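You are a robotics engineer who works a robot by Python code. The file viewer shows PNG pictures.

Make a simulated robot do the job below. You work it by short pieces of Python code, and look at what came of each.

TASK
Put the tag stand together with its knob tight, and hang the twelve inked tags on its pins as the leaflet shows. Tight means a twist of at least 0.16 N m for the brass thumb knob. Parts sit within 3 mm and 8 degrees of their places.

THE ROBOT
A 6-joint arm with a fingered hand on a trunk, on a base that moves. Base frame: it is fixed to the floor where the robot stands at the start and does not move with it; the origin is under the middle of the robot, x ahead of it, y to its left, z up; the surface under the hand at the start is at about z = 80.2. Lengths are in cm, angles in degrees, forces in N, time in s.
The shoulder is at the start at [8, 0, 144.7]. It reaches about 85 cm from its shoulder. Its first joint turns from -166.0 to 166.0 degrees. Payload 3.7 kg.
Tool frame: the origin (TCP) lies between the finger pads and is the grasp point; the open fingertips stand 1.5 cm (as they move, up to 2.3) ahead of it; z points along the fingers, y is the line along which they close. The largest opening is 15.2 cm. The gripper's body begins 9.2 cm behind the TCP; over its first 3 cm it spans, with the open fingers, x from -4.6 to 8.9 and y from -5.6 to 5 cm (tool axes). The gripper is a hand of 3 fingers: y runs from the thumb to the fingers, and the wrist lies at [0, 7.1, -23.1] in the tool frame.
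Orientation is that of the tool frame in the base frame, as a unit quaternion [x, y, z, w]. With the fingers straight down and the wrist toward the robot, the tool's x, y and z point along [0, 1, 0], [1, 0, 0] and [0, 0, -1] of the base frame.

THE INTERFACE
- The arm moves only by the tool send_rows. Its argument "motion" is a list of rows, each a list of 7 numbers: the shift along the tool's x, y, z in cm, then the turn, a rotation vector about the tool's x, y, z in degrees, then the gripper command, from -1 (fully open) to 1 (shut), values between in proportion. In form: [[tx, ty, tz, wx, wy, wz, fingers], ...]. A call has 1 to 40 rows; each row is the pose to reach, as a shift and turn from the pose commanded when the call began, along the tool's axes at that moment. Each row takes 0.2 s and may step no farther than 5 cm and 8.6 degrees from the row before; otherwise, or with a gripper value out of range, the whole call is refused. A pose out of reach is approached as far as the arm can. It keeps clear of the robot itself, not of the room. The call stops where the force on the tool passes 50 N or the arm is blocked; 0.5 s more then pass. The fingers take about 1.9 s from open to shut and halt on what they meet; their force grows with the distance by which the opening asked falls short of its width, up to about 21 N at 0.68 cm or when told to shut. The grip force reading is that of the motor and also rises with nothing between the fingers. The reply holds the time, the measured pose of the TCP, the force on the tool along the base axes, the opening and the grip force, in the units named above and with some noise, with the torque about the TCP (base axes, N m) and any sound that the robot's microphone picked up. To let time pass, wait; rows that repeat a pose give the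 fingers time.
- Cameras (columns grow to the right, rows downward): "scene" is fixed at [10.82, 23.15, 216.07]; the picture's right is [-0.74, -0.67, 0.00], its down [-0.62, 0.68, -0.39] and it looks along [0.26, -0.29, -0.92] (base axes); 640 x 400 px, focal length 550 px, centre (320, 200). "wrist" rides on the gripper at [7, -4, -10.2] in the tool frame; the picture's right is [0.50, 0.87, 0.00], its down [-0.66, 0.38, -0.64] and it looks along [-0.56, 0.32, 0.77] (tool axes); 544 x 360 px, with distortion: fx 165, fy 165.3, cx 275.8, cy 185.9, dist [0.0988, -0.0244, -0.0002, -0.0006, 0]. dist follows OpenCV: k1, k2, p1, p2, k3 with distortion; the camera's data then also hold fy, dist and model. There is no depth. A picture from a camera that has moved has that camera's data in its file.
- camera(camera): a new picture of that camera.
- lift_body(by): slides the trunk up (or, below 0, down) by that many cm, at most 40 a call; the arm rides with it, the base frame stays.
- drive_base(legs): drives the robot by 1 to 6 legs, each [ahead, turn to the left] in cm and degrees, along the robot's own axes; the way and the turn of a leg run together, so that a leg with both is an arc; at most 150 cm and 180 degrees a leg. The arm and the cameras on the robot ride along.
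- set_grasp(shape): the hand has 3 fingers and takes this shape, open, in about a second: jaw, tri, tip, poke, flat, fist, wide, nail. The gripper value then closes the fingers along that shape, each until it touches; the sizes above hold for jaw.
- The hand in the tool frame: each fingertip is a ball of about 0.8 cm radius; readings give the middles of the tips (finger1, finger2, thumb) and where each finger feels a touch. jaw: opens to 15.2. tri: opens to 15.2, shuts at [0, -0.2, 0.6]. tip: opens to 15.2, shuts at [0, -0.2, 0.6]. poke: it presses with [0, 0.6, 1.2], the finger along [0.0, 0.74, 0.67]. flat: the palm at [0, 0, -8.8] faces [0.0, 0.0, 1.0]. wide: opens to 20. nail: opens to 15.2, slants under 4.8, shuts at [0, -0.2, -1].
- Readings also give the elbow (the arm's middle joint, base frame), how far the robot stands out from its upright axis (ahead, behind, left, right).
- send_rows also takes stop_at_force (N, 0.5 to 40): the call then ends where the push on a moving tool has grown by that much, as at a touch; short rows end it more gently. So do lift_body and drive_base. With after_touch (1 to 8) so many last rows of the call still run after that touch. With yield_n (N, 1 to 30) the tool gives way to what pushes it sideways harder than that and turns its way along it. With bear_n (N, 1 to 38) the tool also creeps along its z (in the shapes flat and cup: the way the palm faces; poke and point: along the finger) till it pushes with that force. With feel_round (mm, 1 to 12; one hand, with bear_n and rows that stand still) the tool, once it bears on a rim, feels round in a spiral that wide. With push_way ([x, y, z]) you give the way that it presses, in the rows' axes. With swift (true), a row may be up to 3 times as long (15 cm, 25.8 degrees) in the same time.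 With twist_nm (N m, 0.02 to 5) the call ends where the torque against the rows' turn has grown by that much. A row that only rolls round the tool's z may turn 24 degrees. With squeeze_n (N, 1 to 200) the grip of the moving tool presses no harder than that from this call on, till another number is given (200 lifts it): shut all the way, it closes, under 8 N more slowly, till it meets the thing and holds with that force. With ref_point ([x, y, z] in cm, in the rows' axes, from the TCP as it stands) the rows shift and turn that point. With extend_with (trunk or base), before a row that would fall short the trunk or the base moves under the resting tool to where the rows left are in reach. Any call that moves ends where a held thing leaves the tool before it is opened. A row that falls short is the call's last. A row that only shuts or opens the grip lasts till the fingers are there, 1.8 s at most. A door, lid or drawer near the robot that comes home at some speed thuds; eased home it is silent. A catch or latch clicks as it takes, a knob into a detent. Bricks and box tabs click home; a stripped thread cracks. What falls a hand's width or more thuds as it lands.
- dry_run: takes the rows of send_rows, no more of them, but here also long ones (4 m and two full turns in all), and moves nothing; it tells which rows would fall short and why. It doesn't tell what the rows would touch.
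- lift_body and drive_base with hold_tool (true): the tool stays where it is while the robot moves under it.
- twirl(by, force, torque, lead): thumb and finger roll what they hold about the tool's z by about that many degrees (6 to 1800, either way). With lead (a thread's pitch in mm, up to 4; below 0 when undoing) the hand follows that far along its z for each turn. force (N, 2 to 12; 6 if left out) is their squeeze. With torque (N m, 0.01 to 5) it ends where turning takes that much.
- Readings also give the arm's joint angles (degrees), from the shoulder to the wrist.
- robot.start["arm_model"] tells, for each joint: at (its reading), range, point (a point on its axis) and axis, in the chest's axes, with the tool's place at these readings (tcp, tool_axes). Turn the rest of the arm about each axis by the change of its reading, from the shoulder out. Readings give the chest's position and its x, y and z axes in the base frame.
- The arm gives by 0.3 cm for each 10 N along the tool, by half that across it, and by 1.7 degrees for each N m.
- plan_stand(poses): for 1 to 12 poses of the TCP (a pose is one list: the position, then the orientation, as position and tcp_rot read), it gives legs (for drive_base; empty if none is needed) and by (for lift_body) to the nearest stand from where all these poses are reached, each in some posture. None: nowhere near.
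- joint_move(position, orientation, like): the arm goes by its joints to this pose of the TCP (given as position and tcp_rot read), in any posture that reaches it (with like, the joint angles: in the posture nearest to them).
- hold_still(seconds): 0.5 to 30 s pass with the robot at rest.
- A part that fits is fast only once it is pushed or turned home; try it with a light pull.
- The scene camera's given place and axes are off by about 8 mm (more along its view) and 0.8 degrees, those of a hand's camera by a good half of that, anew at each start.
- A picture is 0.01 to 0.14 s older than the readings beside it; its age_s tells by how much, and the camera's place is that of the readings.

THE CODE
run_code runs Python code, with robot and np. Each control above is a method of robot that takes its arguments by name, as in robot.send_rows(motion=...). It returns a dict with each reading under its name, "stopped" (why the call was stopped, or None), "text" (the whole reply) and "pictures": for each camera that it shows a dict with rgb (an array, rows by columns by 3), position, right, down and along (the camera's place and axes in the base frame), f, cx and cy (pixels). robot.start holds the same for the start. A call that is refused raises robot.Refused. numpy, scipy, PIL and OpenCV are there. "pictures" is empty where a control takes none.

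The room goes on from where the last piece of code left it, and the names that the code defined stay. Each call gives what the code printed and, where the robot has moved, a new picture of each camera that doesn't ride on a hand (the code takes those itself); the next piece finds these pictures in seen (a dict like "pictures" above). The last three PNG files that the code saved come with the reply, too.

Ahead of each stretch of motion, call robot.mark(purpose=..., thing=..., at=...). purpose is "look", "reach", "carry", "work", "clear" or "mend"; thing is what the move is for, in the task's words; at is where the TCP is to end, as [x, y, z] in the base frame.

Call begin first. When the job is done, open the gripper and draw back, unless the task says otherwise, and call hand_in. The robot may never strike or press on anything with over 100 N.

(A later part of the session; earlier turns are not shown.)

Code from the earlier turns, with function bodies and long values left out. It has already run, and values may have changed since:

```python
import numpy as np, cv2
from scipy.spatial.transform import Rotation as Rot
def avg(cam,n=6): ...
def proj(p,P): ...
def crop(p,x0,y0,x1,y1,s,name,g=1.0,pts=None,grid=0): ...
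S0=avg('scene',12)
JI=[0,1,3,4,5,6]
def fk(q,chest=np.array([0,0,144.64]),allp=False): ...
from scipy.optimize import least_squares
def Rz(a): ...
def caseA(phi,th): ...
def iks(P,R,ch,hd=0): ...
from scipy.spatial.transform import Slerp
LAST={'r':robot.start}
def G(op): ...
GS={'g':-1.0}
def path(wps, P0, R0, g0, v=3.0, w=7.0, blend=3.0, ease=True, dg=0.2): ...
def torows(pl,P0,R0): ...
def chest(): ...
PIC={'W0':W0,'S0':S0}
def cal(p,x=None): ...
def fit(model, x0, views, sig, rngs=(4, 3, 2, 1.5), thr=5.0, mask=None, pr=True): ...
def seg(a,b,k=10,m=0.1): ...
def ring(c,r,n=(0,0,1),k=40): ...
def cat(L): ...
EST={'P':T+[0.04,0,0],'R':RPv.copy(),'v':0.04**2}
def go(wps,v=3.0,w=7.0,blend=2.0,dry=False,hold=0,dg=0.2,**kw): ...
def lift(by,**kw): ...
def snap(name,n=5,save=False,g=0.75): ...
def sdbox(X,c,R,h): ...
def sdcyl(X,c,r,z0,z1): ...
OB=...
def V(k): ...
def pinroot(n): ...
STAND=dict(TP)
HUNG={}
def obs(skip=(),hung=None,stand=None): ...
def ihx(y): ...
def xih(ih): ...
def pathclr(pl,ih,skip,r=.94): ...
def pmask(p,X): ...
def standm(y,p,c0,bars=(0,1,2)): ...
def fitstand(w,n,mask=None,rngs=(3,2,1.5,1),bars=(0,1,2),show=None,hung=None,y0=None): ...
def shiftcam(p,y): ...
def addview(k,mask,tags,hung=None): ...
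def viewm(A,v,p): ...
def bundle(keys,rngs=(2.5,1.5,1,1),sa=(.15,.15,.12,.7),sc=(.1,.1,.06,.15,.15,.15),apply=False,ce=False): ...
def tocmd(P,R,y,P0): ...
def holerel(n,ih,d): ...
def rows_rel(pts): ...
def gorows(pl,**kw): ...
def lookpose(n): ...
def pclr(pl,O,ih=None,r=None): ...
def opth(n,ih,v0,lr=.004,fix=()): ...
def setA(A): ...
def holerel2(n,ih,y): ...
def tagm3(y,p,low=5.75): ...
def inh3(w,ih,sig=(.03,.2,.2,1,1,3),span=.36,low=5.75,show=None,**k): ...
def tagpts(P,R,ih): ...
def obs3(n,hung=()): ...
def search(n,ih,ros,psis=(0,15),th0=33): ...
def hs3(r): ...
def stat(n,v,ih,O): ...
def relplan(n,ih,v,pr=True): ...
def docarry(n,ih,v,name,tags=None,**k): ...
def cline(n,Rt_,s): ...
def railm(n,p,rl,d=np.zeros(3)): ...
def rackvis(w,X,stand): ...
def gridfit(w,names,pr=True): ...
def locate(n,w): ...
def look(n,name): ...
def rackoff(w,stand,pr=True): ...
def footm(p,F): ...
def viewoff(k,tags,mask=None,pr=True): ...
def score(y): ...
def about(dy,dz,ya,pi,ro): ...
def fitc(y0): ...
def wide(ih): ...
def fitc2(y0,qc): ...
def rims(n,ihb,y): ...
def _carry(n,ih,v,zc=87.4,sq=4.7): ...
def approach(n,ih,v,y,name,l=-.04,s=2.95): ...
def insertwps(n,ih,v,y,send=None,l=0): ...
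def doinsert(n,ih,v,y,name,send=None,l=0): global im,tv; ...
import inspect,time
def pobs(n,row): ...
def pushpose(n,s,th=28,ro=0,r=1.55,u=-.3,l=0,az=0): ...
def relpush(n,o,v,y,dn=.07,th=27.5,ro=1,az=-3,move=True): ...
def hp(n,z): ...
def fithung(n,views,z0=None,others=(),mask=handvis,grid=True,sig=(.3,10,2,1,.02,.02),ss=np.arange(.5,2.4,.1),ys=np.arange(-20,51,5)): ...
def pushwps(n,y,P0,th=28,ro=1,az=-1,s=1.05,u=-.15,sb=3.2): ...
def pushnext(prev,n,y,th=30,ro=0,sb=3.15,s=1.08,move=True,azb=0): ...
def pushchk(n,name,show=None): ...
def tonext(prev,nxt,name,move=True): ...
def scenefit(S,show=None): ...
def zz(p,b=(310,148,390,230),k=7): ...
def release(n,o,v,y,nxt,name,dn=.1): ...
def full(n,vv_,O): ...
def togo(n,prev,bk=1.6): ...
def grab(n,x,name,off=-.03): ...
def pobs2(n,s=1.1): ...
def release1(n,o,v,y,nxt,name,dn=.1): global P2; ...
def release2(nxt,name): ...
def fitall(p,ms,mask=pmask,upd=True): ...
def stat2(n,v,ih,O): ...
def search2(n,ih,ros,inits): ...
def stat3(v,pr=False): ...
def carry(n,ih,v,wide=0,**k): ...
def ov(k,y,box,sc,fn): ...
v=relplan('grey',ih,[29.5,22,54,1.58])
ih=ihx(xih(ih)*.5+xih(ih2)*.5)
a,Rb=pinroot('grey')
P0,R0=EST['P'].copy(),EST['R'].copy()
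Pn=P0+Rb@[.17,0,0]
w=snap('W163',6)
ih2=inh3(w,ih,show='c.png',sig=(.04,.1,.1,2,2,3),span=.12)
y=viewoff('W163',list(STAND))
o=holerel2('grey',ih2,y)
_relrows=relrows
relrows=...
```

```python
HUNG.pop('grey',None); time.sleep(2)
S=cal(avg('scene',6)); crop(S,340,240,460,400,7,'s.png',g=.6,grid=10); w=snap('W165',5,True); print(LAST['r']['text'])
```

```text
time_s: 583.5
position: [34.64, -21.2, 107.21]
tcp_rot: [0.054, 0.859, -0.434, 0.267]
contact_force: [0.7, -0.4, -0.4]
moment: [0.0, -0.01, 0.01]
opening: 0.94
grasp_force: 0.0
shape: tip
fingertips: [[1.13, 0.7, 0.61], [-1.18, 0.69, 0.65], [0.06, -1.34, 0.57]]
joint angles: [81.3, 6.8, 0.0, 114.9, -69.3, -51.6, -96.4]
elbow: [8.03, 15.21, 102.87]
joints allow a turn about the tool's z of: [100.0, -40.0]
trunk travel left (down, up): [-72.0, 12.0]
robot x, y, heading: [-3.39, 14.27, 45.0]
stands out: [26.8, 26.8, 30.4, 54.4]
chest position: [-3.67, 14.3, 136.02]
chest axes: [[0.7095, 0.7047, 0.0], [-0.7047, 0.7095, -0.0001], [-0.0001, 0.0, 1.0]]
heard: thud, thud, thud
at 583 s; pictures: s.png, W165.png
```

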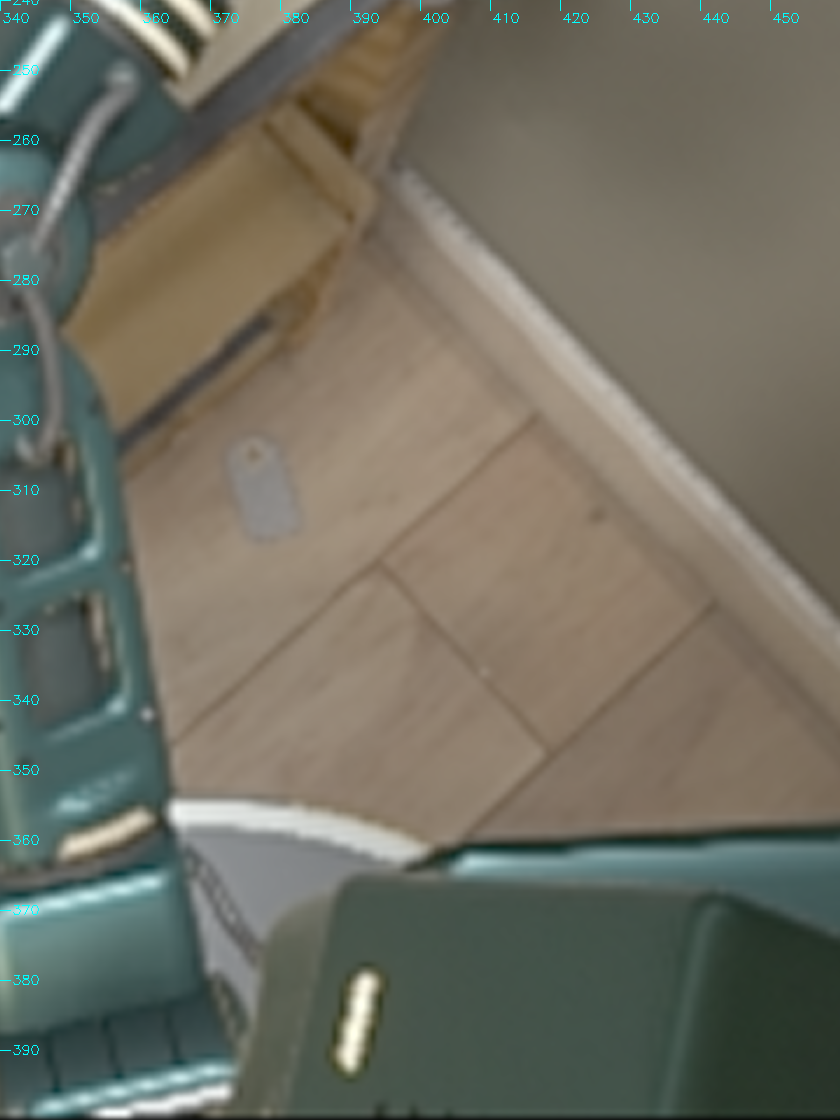

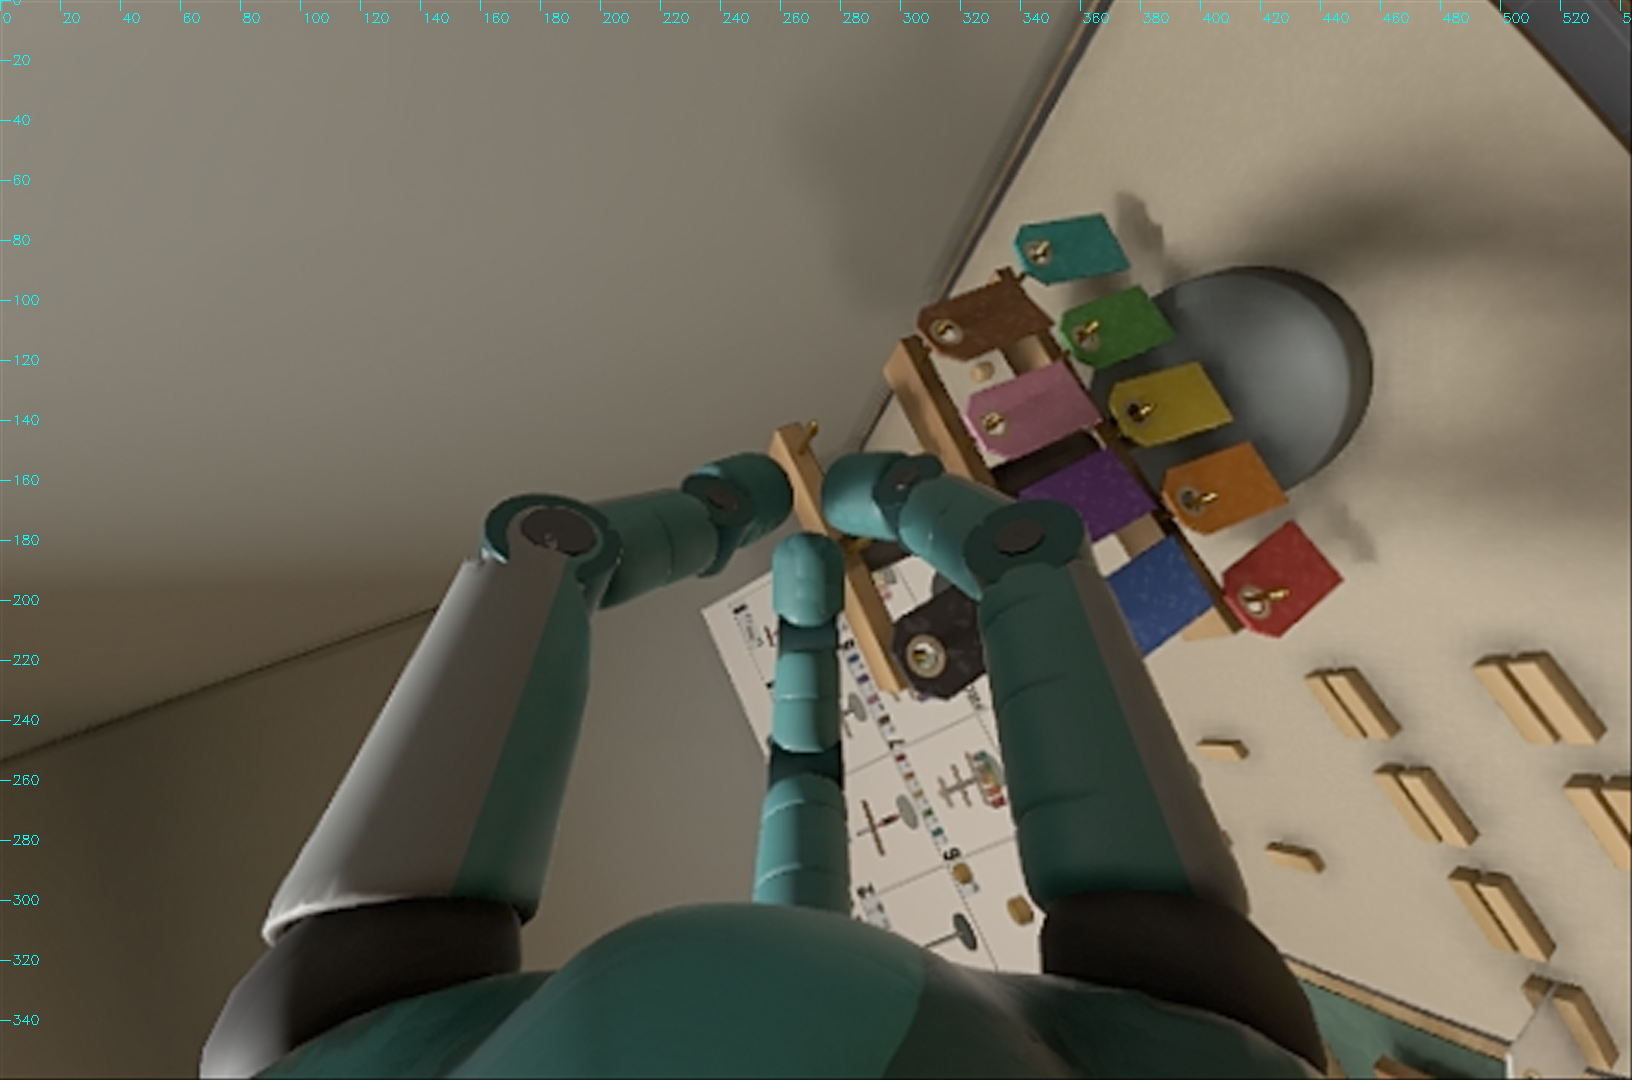

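```python
def onz(p,px,z):
    d=p['along']+p['right']*(px[0]-p['cx'])/p['f']+p['down']*(px[1]-p['cy'])/p['f']; return p['position']+d*(z-p['position'][2])/d[2]
for nm,px in dict(hole=(376.2,305),bot=(378.8,317),top=(375.6,302),base1=(430,297),base2=(400,266),base3=(455,322),leg=(382.5,289),strL=(358,307),strR=(380,288)).items(): print(nm,np.round(onz(S,px,0.1),1))
for nm,px in dict(e1=(350,275),e2=(400,237),e3=(281,340),corner=(438,202)).items(): print(nm,np.round(onz(S,px,80.2),1))
print(list(OB))
crop(cal(PIC['W120']),330,0,544,330,4,'c.png',g=.6,grid=20); crop(cal(PIC['W137']),140,0,544,220,3,'s.png',g=.6,grid=20); crop(cal(S0),250,180,480,400,5,'d.png',g=.6,grid=20)
```

```text
hole [ 24.5 -25.7   0.1]
bot [ 20.7 -22.7   0.1]
top [ 25.4 -26.5   0.1]
base1 [ 10.5 -42.5   0.1]
base2 [ 27.4 -44.6   0.1]
base3 [ -2.9 -41.2   0.1]
leg [ 26.7 -32.4   0.1]
strL [ 29.4 -20.3   0.1]
strR [ 27.7 -32.1   0.1]
e1 [29.2 -9.  80.2]
e2 [ 26.  -25.6  80.2]
e3 [31.2 14.7 80.2]
corner [ 24.6 -40.3  80.2]
['wall', 'table', 'leaflet', 'prop', 'post', 'foot', 'bar5', 'bar4', 'knob', 'pegs', 'tags', 'bar3', 'blocks']
at 583 s; pictures: c.png, s.png, d.png
```

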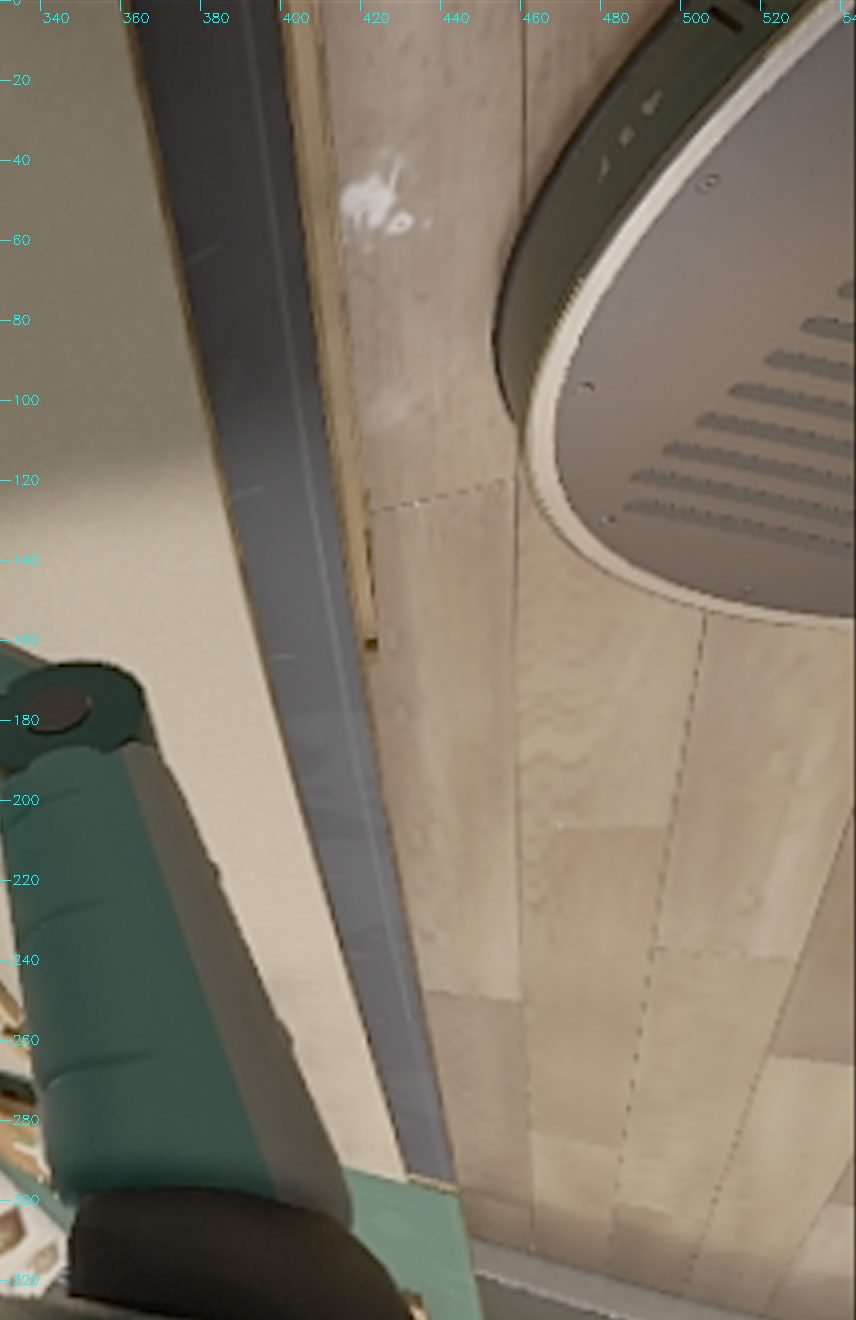

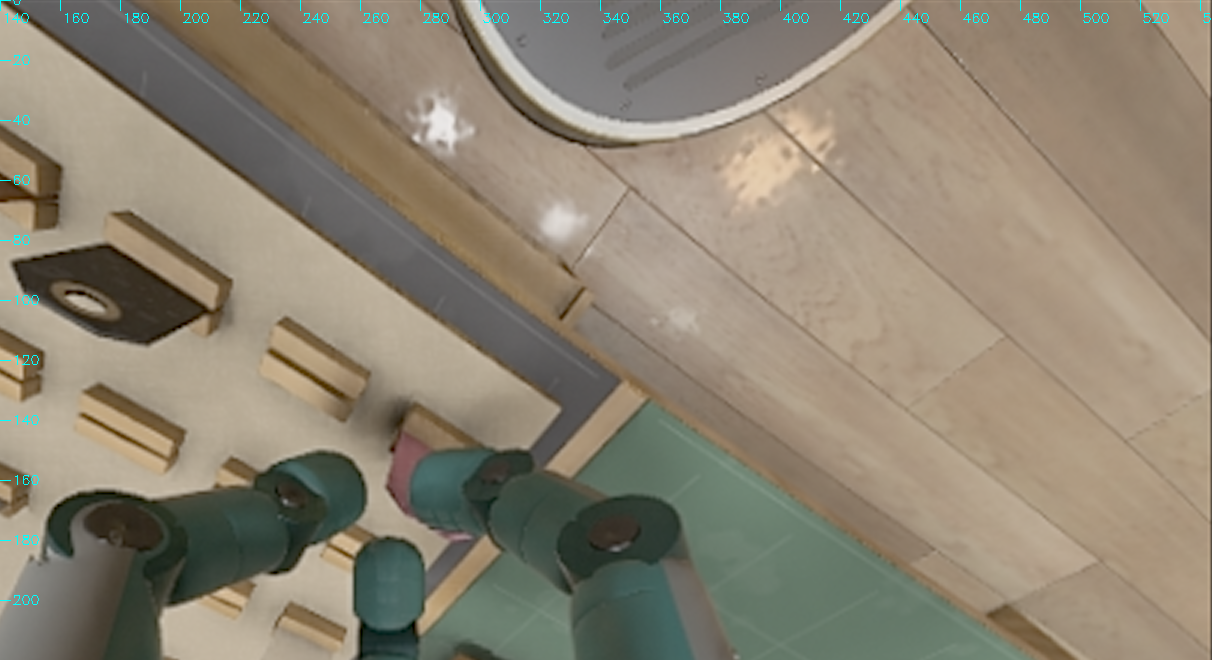

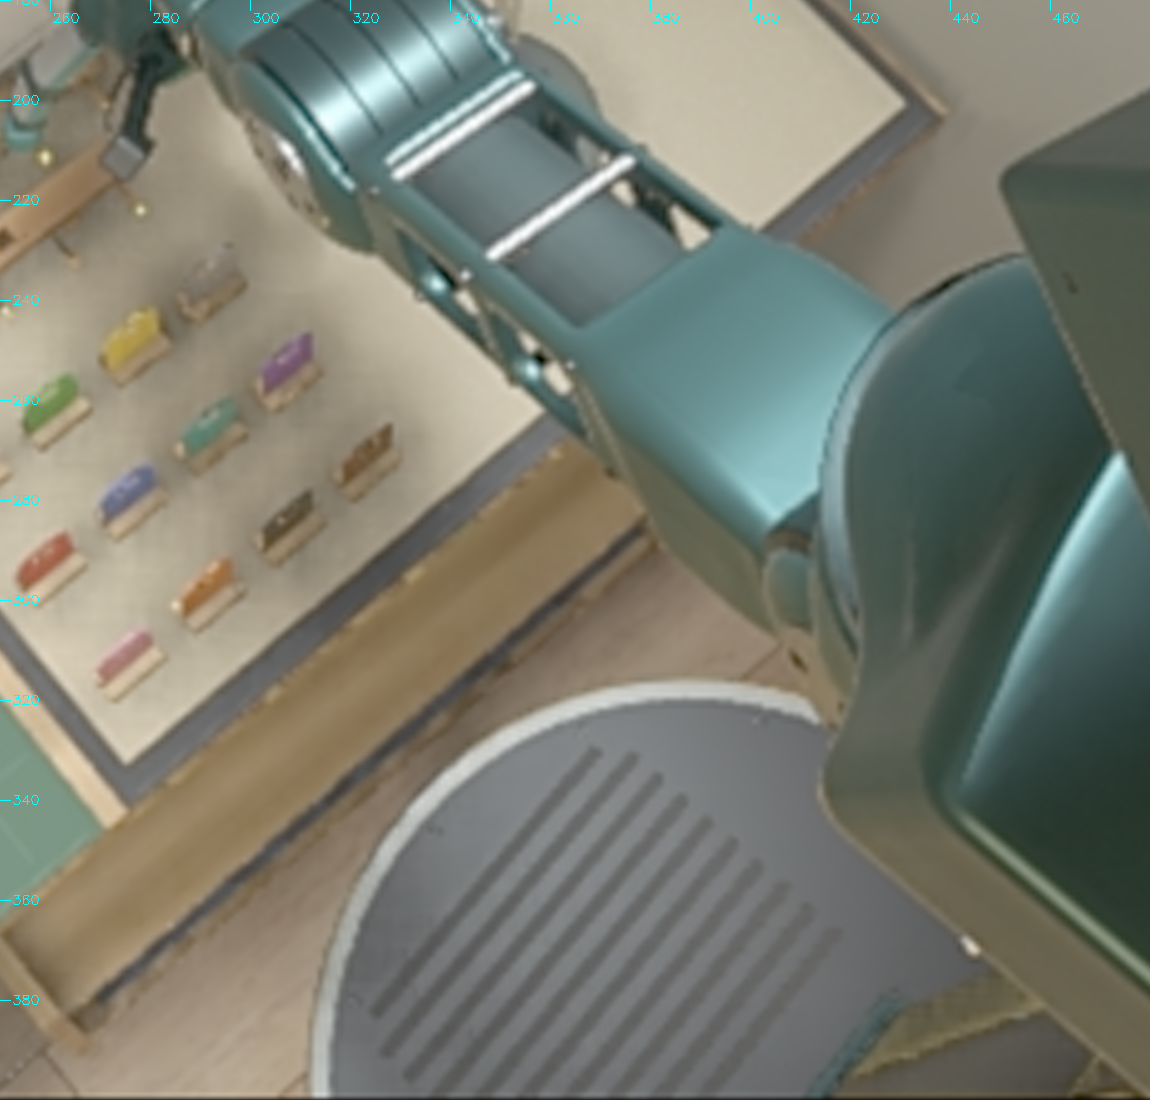

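```python
c,h=chest(); TF=np.array([23.05,-24.6,0.4])
for az in(81.5,111.5,141.5,171.5):
    R=caseA(az,0)
    print(az,[[np.round(q[JI]).astype(int).tolist() for q in iks(TF,R,np.r_[c[:2],zc],h)] for zc in(64.2,)])
    q=Rot.from_matrix(R).as_quat()
    try: print('   ',robot.plan_stand(poses=[[*map(float,TF),*map(float,q)],[*map(float,TF+[-4,1,12]),*map(float,q)]])['text'])
    except Exception as e: print(e)
R=caseA(111.5,0)
for P in([20,-20,104],[14,-20,100],[14,-20,92],[14,-20,84]): print(P,[np.round(q[JI]).astype(int).tolist() for q in iks(P,R,c,h)])
a,Rb=pinroot('grey')
for roll in range(-180,180,30):
    # tool z along the pin, tool y turned by roll from straight up (towards the left)
    yv=Rb@[0,np.sin(np.radians(roll)),np.cos(np.radians(roll))]; zv=Rb[:,0]; R=np.c_[np.cross(yv,zv),yv,zv]
    print(roll,[[np.round(q[JI]).astype(int).tolist() for q in iks(a+Rb@[-2,0,-1.9],R,c+[0,0,dz],h)] for dz in(0,-15)])
```

```text
81.5 [[[104, 32, 35, -38, -41, -117], [104, 32, 35, 142, 41, 63]]]
    legs: [[0.0, -90.0], [7.5, 0.0], [0.0, 90.0]]
by: -70.0
111.5 [[[109, 27, 44, -6, -31, -172]]]
    legs: [[-7.5, 0.0], [0.0, -15.0]]
by: -70.0
141.5 [[[114, 30, 39, 32, -37, 129], [114, 30, 39, -148, 37, -51]]]
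    legs: [[0.0, -90.0], [7.5, 0.0], [0.0, 90.0]]
by: -70.0
171.5 [[]]
    legs: [[0.0, 45.0], [-10.61, 0.0], [0.0, -45.0]]
by: -70.0
[20, -20, 104] []
[14, -20, 100] []
[14, -20, 92] []
[14, -20, 84] []
-180 [[[114, 19, 57, 139, -75, 57]], [[114, 17, 94, 125, -51, 85], [114, 17, 94, -55, 51, -95]]]
-150 [[[117, 25, 49, 125, -92, 35]], [[117, 22, 87, 121, -73, 65]]]
-120 [[[118, 28, 49, 107, -100, 14]], [[118, 27, 85, 110, -89, 47]]]
-90 [[[119, 28, 58, 89, -101, -4]], [[119, 30, 87, 95, -100, 28]]]
-60 [[[118, 25, 70, 72, -98, -20]], [[118, 31, 94, 78, -106, 8]]]
-30 [[[117, 21, 83, 55, -91, -37]], [[117, 30, 102, 59, -107, -13]]]
0 [[[114, 17, 92, 40, -79, -53]], [[114, 27, 110, 40, -101, -35]]]
30 [[[111, 11, 97, 29, -60, -70]], [[111, 23, 117, 25, -87, -56]]]
60 [[[108, 7, 97, 24, -36, -90], [108, 7, 97, -156, 36, 90]], [[108, 17, 119, 15, -66, -77]]]
90 [[[107, 6, 92, 52, -12, -141], [107, 6, 92, -128, 12, 39]], [[107, 13, 117, 15, -40, -101]]]
120 [[[108, 8, 82, 145, -24, 104], [108, 8, 82, -35, 24, -76]], [[108, 11, 110, 49, -18, -157], [108, 11, 110, -131, 18, 23]]]
150 [[[111, 12, 69, 147, -51, 77], [111, 12, 69, -33, 51, -103]], [[111, 13, 102, 116, -28, 116], [111, 13, 102, -64, 28, -64]]]
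at 583 s; pictures: scene
```

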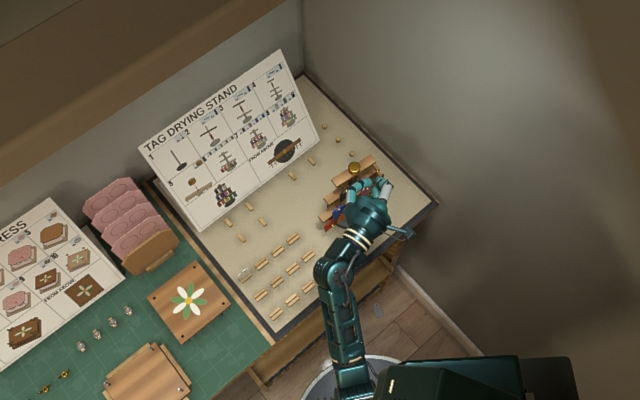

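```python
def ps(poses): 
    return robot.plan_stand(poses=[[*map(float,P),*map(float,Rot.from_matrix(R).as_quat())] for P,R in poses])['text'].replace('\n',' ')
TF=np.array([22.3,-24.0,0.4]); R=caseA(81.5,0)
print(ps([(TF,R)])); print(ps([(TF+[0,0,3],R)])); print(ps([(TF+[0,0,10],R)])); print(ps([(TF+[-3,2,0],R)])); print(ps([(TF+[-6,2,12],R)])); print(ps([(TF-[0,0,1.5],R),(TF+[0,0,12],R),(TF+[-6,2,12],R)]))
print(robot.dry_run(motion=torows([(np.array([16,-21,100.]),caseA(81.5,20),GS['g']),(TF,R,GS['g'])],EST['P'],EST['R']))['text'])
for P in([22,-20,104],[16,-21,100],[16,-21,92],[16,-21,84],[16,-22,78]): print(P,[[np.round(q[JI]).astype(int).tolist() for q in iks(P,caseA(81.5,t),c,h) if q[5]<0] for t in(0,20)])
```

```text
legs: [[0.0, -90.0], [7.5, 0.0], [0.0, 90.0]] by: -70.0
legs: [[-7.5, 0.0], [0.0, -30.0]] by: -70.0
legs: [[0.0, -90.0], [7.5, 0.0], [0.0, 90.0]] by: -70.0
legs: [[-7.5, 0.0], [0.0, -15.0]] by: -70.0
legs: [] by: -70.0
legs: [[0.0, -90.0], [7.5, 0.0], [0.0, 90.0]] by: -70.0
would fall short: row 2 (row 2: the arm is stretched; short by 68.6 cm and 14.0 degrees; the last pose is in reach with the trunk moved by -70.0 cm; with extend_with the robot looks for a place from which the rows are in reach)
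fingertips at the last pose, as now bent (base frame): [[21.8, -23.0, -0.2], [24.0, -23.4, -0.2], [22.6, -25.3, -0.2]]
[22, -20, 104] [[[102, 31, 112, -26, -108, -155]], []]
[16, -21, 100] [[[111, 24, 114, -21, -101, -158]], [[117, 34, 96, -10, -112, -158]]]
[16, -21, 92] [[[111, 16, 105, -20, -87, -153]], [[117, 28, 88, -9, -98, -156]]]
[16, -21, 84] [[[111, 13, 93, -21, -71, -147]], [[117, 26, 75, -9, -82, -154]]]
[16, -22, 78] [[[112, 14, 78, -23, -58, -142]], [[117, 29, 56, -9, -67, -151]]]
at 583 s; pictures: scene
```

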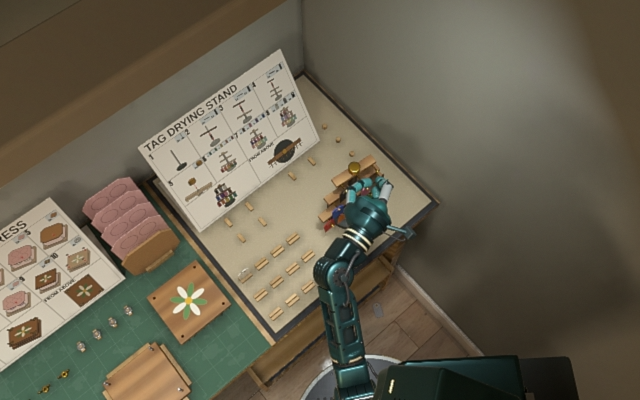

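```python
Rtt=Rz(-7.5)
def fobs():
    o=obs(); o['table']=lambda X:sdbox(X,np.array([26.0,-25.6,76.5])+Rtt@[30,40,0],Rtt,[30,56,4.6]); o['shelf']=lambda X:sdbox(X,np.array([28.0,-24.6,16])+Rtt@[20,20,0],Rtt,[20,28.5,16])
    o['wall']=lambda X:(X-np.array([10.5,-41.0,0]))@Rtt[:,1]; return o
RF=caseA(81.5,0); P0,R0=EST['P'].copy(),EST['R'].copy(); sl=Slerp([0,1],Rot.from_matrix([R0,RF]))
wps=[(np.array([30.5,-20.5,106]),sl(.12).as_matrix(),None),(np.array([18,-21,98.]),sl(.8).as_matrix(),None),(np.array([15,-21.5,90.]),RF,None)]
pl=path(wps,P0,R0,GS['g'],[2.5,4,4],7,2,True,.2); m=pclr(pl,fobs()); t=robot.dry_run(motion=torows(pl,P0,R0))['text']; print(t)
if m>1 and 'every row is in reach' in t:
    robot.mark(purpose='mend',thing='grey tag',at=[22.3,-24.0,0.4]); r=gorows(pl)
    r=robot.set_grasp(shape='nail'); LAST['r']=r; GS['g']=-1; print(r['text'])
```

```text
hand 2.61:pins/f2 3.75:pins/f2 5.52:pins/f2 7.09:pins/f2 8.84:pins/f2 10.52:pins/f2 12.01:pins/f2 13.64:pins/f2 15.34:pins/f2 14.13:table/f2 12.78:table/f2 12.35:table/f2
ik ok True q5 [-52, -56, -66, -78, -85, -82] q3 [115, 122, 126, 124, 117, 104]
every row is in reach
fingertips at the last pose, as now bent (base frame): [[14.2, -20.6, 89.3], [16.4, -21.0, 89.3], [15.0, -22.9, 89.3]]
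stopped None | P [ 15.09 -21.42  89.81] inn [ 0.1   0.09 -0.21] [ 0.16 -0.22  0.2 ] F [0.1, -0.1, -0.2] M [0.0, 0.0, 0.0] op 0.95 gf 0.1 q [113, 15, 103, -19, -82, -153] chest [-3.66, 14.29, 136.02]
   fingertips: [[1.13, 0.7, 0.61], [-1.18, 0.69, 0.65], [0.06, -1.34, 0.57]]
time_s: 587.2
position: [15.17, -21.42, 89.83]
tcp_rot: [0.073, 0.997, 0.0, 0.003]
contact_force: [0.4, -0.4, 0.6]
moment: [0.01, 0.03, 0.02]
opening: 14.25
grasp_force: 0.0
shape: nail
fingertips: [[7.21, 4.12, 0.71], [-7.22, 4.12, 0.7], [0.02, -8.3, 0.69]]
joint angles: [112.7, 14.8, 0.0, 102.7, -19.0, -82.1, -152.8]
elbow: [6.62, 8.81, 104.0]
trunk travel left (down, up): [-72.0, 12.0]
robot x, y, heading: [-3.39, 14.27, 45.0]
stands out: [26.8, 26.8, 30.4, 44.7]
chest position: [-3.66, 14.28, 136.02]
chest axes: [[0.7095, 0.7047, 0.0001], [-0.7047, 0.7095, 0.0001], [0.0, -0.0001, 1.0]]
at 587 s; pictures: scene
```

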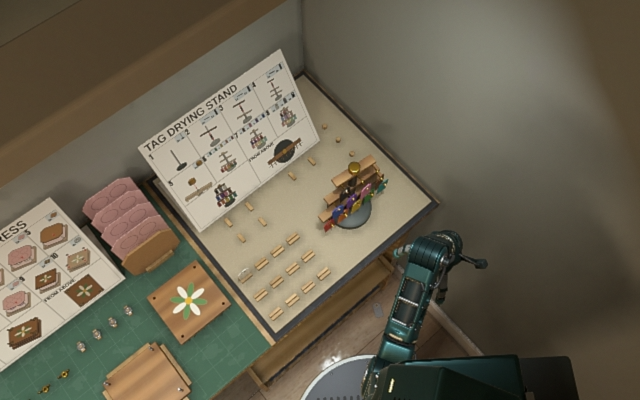

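```python
r=go([(np.array([15,-22,81.]),RF,G(4.6))],v=2.5,blend=1,dg=.25); snap('W166',3,True)
r=lift(-36); w=snap('W167',6,True)
```

```text
stopped None | P [ 15.04 -22.11  80.91] inn [ 0.06 -0.18 -0.15] [-0.13  0.13  0.1 ] F [0.0, -0.2, 0.5] M [0.01, 0.02, 0.03] op 6.44 gf 0.2 q [113, 13, 85, -21, -64, -146] chest [-3.65, 14.28, 136.02]
   fingertips: [[2.88, 1.71, -0.75], [-2.8, 1.56, -0.8], [-0.01, -4.58, 0.63]]
stopped None | P [ 15.1  -22.11  44.93] inn [0.1  0.01 0.03] [-0.02  0.12  0.07] F [-0.2, 0.1, -0.6] M [0.0, 0.02, -0.03] op 4.77 gf 0.0 q [113, 13, 85, -21, -64, -146] chest [-3.55, 14.14, 100.09]
   fingertips: [[2.72, 1.59, -0.96], [-2.66, 1.58, -0.96], [0.02, -3.07, -0.99]]
at 594 s; pictures: scene, W166.png, W167.png
```

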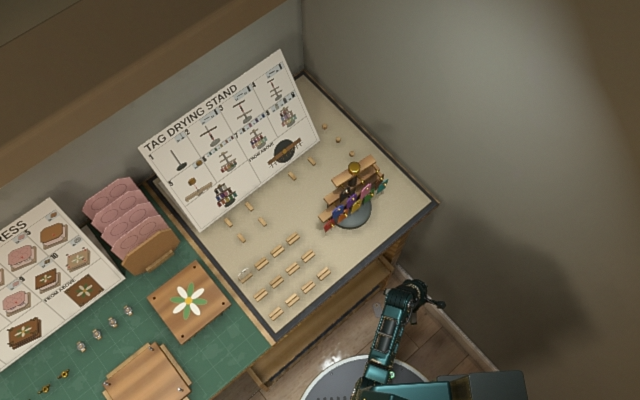

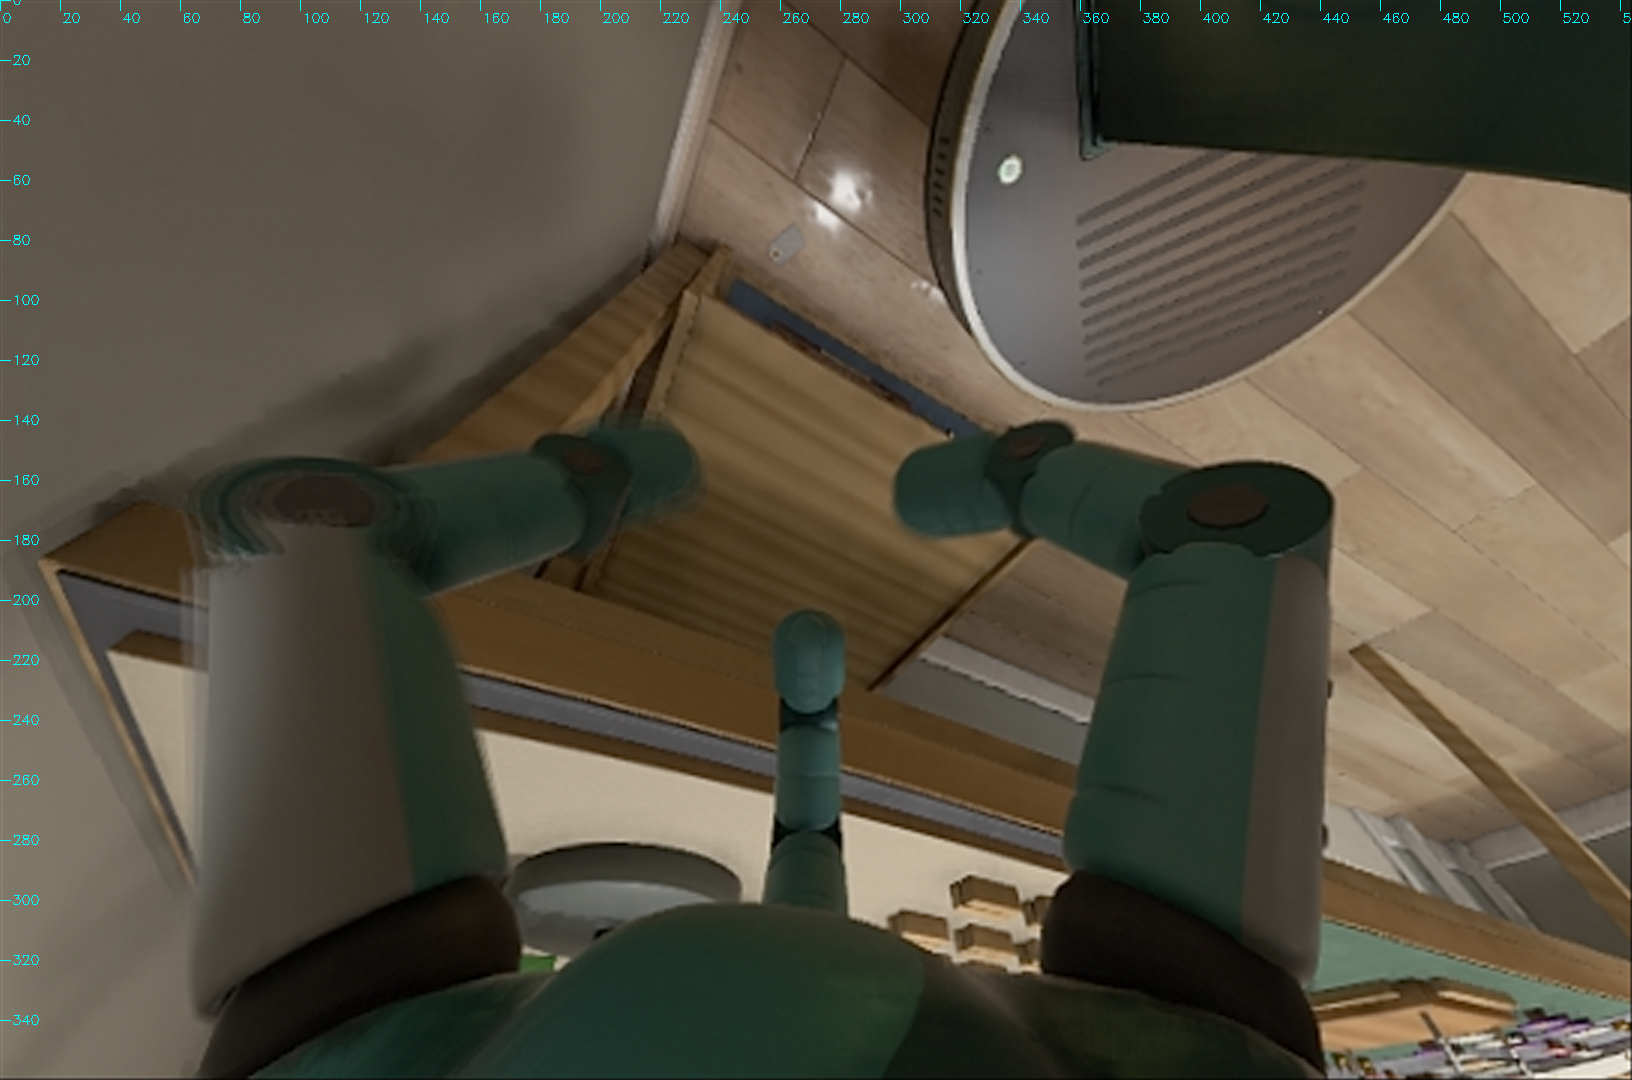

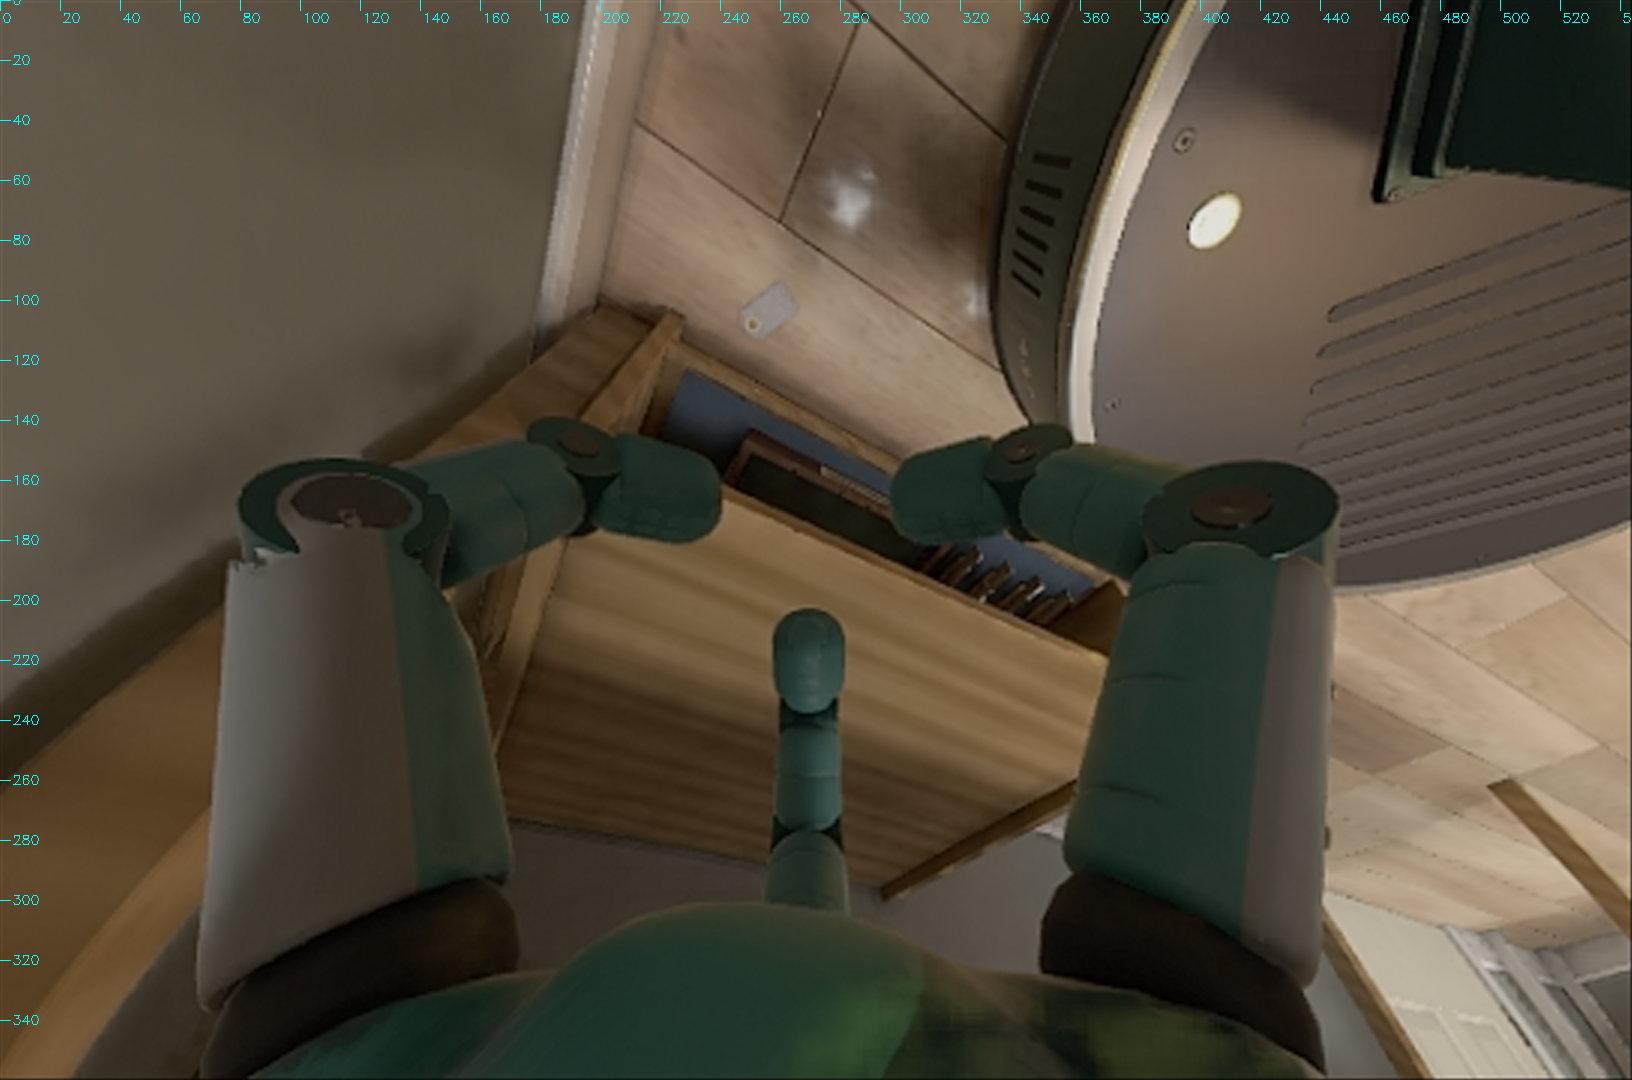

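```python
def ray(p,px):
    # invert the projection numerically
    f=lambda d:proj(p,(p['position']+p['along']+d[0]*p['right']+d[1]*p['down'])[None])[0]-np.array(px,float)
    d=least_squares(f,[(px[0]-275)/165,(px[1]-186)/165]).x; r=p['along']+d[0]*p['right']+d[1]*p['down']; return r/np.linalg.norm(r)
def wz(p,px,z): r=ray(p,px); return p['position']+r*(z-p['position'][2])/r[2]
w=V('W167'); w6=V('W166')
def flatx(z): # z: top-centre x,y,height, azimuth of the tag's up
    u=np.array([np.cos(np.radians(z[3])),np.sin(np.radians(z[3])),0]); n=np.array([0,0,-1.]); Q=np.c_[n,np.cross(u,n),u]; return np.array(z[:3]),Q
def flatm(z,p):
    c,Q=flatx(z); P=[(-1.6,-5.75),(-1.6,-.8),(-.8,0),(.8,0),(1.6,-.8),(1.6,-5.75),(-1.6,-5.75)]; f=lambda y,zz:c+Q@[0,y,zz]
    return cat([seg(f(*a_),f(*b_),k,.13) for a_,b_,k in zip(P[:-1],P[1:],(12,4,6,4,12,9))]+[ring(f(0,-1.03),.44,Q[:,0],12)])
t_=wz(w,(248.3,110.3),.15); b_=wz(w,(262.5,97.5),.15); print(t_,b_,np.linalg.norm(t_-b_),np.degrees(np.arctan2(*(t_-b_)[1::-1])))
ZF=fit(flatm,[*t_,np.degrees(np.arctan2(*(t_-b_)[1::-1]))],[w],(1,1,.3,8),rngs=(2,1.5,1),thr=2)
for nm,px,z_ in[('leg',(227.5,106),0),('board1',(226,115),0),('board2',(296,158),0),('board3',(364,194),0),('wall',(200,98),0),('wall2',(218,10),0),('base',(331,95),0)]: print(nm,np.round(wz(w,px,z_),1))
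def tri(a_,b_):
    A_=np.zeros((3,3));B_=np.zeros(3)
    for p,px in(a_,b_): r=ray(p,px); M=np.eye(3)-np.outer(r,r); A_+=M; B_+=M@p['position']
    return np.linalg.solve(A_,B_)
print('shelf top far corner',np.round(tri((w,(294,300)),(w6,(290,230))),1),'leg foot',np.round(tri((w,(227.5,106)),(w6,(242.5,83.5))),1))
crop(w,215,75,315,165,11,'c.png',g=.6,pts=flatm(ZF,w)[0],grid=10)
```

```text
[ 25.34207495 -26.1833054    0.15      ] [ 20.37787969 -23.22934205   0.15      ] 5.776602290948911 -30.754922923130422
fit [ 25.363 -26.216  -0.173 -31.58 ] n [59] med 0.21 inl 0.76
leg [ 26.7 -32.3   0. ]
board1 [ 29.4 -32.3   0. ]
board2 [34.9 -4.7  0. ]
board3 [40.5 31.9  0. ]
wall [ 27.7 -40.    0. ]
wall2 [  8.3 -37.7   0. ]
base [12.4 -4.7  0. ]
shelf top far corner [86.2 16.8 29.7] leg foot [ 27.8 -32.9  -3.4]
at 594 s; pictures: c.png
```

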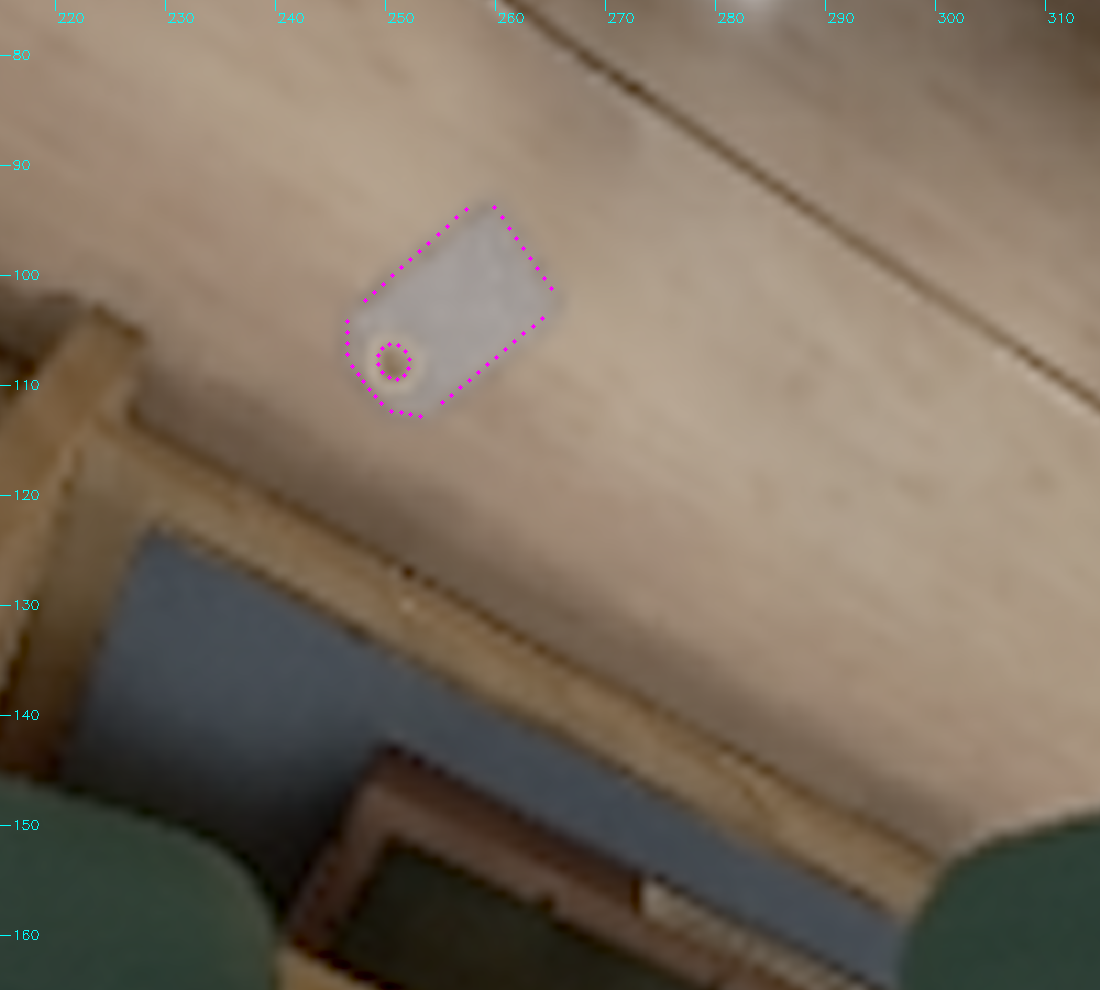

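```python
print('base light',np.round(tri((w,(405,73)),(w6,(336.5,56.5))),1),'screw',np.round(tri((w,(394.5,47)),(w6,(329,43))),1))
c,h=chest(); print(c,h)
def armclr(P,R,zc,top=28.5):
    qs=[q for q in iks(P,R,np.r_[c[:2],zc],h) if q[5]<0]
    if not qs: return None
    q=qs[0]; pts=fk(q,np.array([0,0,zc]),True)[2]; pts=pts@Rz(h).T+np.r_[c[:2],0]; el,wr=pts[3],pts[5]
    X=np.vstack([np.linspace(pts[1],el,15),np.linspace(el,wr,15)]); d=sdcyl(X,np.array([-3.39,14.27]),26.8,0,top)
    return np.round(q[JI]).astype(int).tolist(),np.round(el,1).tolist(),round(float(d.min()),1)
RF=caseA(88.5,0)
for zc in(70,68,66,64.2):
    for P in([18,-23,11],[18,-23,7],[22,-24.2,4],[22,-24.2,.2]): print(zc,P,armclr(np.array(P,float),RF,zc))
```

```text
base light [ 4.2 -5.3 25. ] screw [ 2.6 -9.3 25.3]
[ -3.55  14.14 100.09] 44.8055305575067
70 [18, -23, 11] ([111, 17, 72, -20, -53, -147], [7.5, 7.8, 38.3], 7.2)
70 [18, -23, 7] ([111, 19, 60, -24, -44, -142], [7.9, 6.8, 38.8], 5.0)
70 [22, -24.2, 4] ([106, 31, 30, -38, -31, -122], [12.0, 1.6, 42.6], 7.1)
70 [22, -24.2, 0.2] None
68 [18, -23, 11] ([111, 16, 77, -19, -57, -149], [7.4, 8.1, 36.2], 6.4)
68 [18, -23, 7] ([111, 17, 66, -22, -49, -145], [7.7, 7.4, 36.5], 4.1)
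68 [22, -24.2, 4] ([106, 27, 44, -31, -39, -131], [10.9, 3.5, 39.1], 5.1)
68 [22, -24.2, 0.2] None
66 [18, -23, 11] ([111, 16, 82, -18, -62, -151], [7.3, 8.2, 34.2], 5.6)
66 [18, -23, 7] ([111, 17, 72, -20, -53, -147], [7.5, 7.8, 34.3], 3.3)
66 [22, -24.2, 4] ([106, 24, 53, -27, -44, -136], [10.4, 4.6, 36.4], 3.6)
66 [22, -24.2, 0.2] ([106, 30, 32, -37, -32, -124], [11.8, 1.9, 38.4], 3.8)
64.2 [18, -23, 11] ([111, 16, 85, -18, -65, -152], [7.4, 8.1, 32.4], 3.9)
64.2 [18, -23, 7] ([111, 16, 76, -19, -57, -149], [7.4, 8.1, 32.4], 2.6)
64.2 [22, -24.2, 4] ([106, 23, 59, -25, -49, -139], [10.0, 5.2, 34.2], 2.5)
64.2 [22, -24.2, 0.2] ([106, 27, 44, -31, -39, -131], [10.9, 3.5, 35.3], 1.8)
at 594 s; pictures: none, as the robot has not moved
```

```python
r=go([(np.array([18.5,-23.3,43.]),RF,None)],v=2,blend=1)
r=lift(-34.4); w=snap('W168',6,True); print(LAST['r']['text'])
```

```text
stopped None | P [ 18.47 -23.31  43.06] inn [-0.05 -0.02  0.11] [-0.36 -0.   -0.11] F [-0.7, 0.3, -0.6] M [-0.02, 0.0, -0.05] op 4.77 gf 0.1 q [110, 17, 76, -20, -57, -148] chest [-3.54, 14.14, 100.09]
   fingertips: [[2.72, 1.59, -0.96], [-2.66, 1.58, -0.96], [0.02, -3.07, -0.99]]
stopped None | P [ 18.48 -23.3    8.67] inn [0.   0.02 0.02] [-0.16 -0.04 -0.06] F [0.6, 0.1, -0.3] M [0.02, 0.01, 0.01] op 4.77 gf 0.0 q [110, 17, 76, -20, -57, -148] chest [-3.58, 14.34, 65.64]
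   fingertips: [[2.72, 1.59, -0.96], [-2.66, 1.58, -0.96], [0.02, -3.07, -0.99]]
time_s: 600.5
position: [18.48, -23.22, 8.72]
tcp_rot: [0.014, 1.0, -0.003, 0.001]
contact_force: [0.6, 0.1, -0.3]
moment: [0.02, 0.01, 0.01]
opening: 4.77
grasp_force: 0.0
shape: nail
fingertips: [[2.72, 1.59, -0.96], [-2.66, 1.58, -0.96], [0.02, -3.07, -0.99]]
joint angles: [110.0, 16.8, 0.0, 76.0, -19.9, -57.2, -148.1]
elbow: [7.66, 7.7, 33.87]
trunk travel left (down, up): [-1.6, 82.4]
robot x, y, heading: [-3.39, 14.27, 45.0]
stands out: [26.8, 26.8, 30.4, 48.5]
chest position: [-3.58, 14.34, 65.64]
chest axes: [[0.7095, 0.7047, 0.0], [-0.7047, 0.7095, 0.0001], [0.0001, -0.0001, 1.0]]
at 600 s; pictures: scene, W168.png
```

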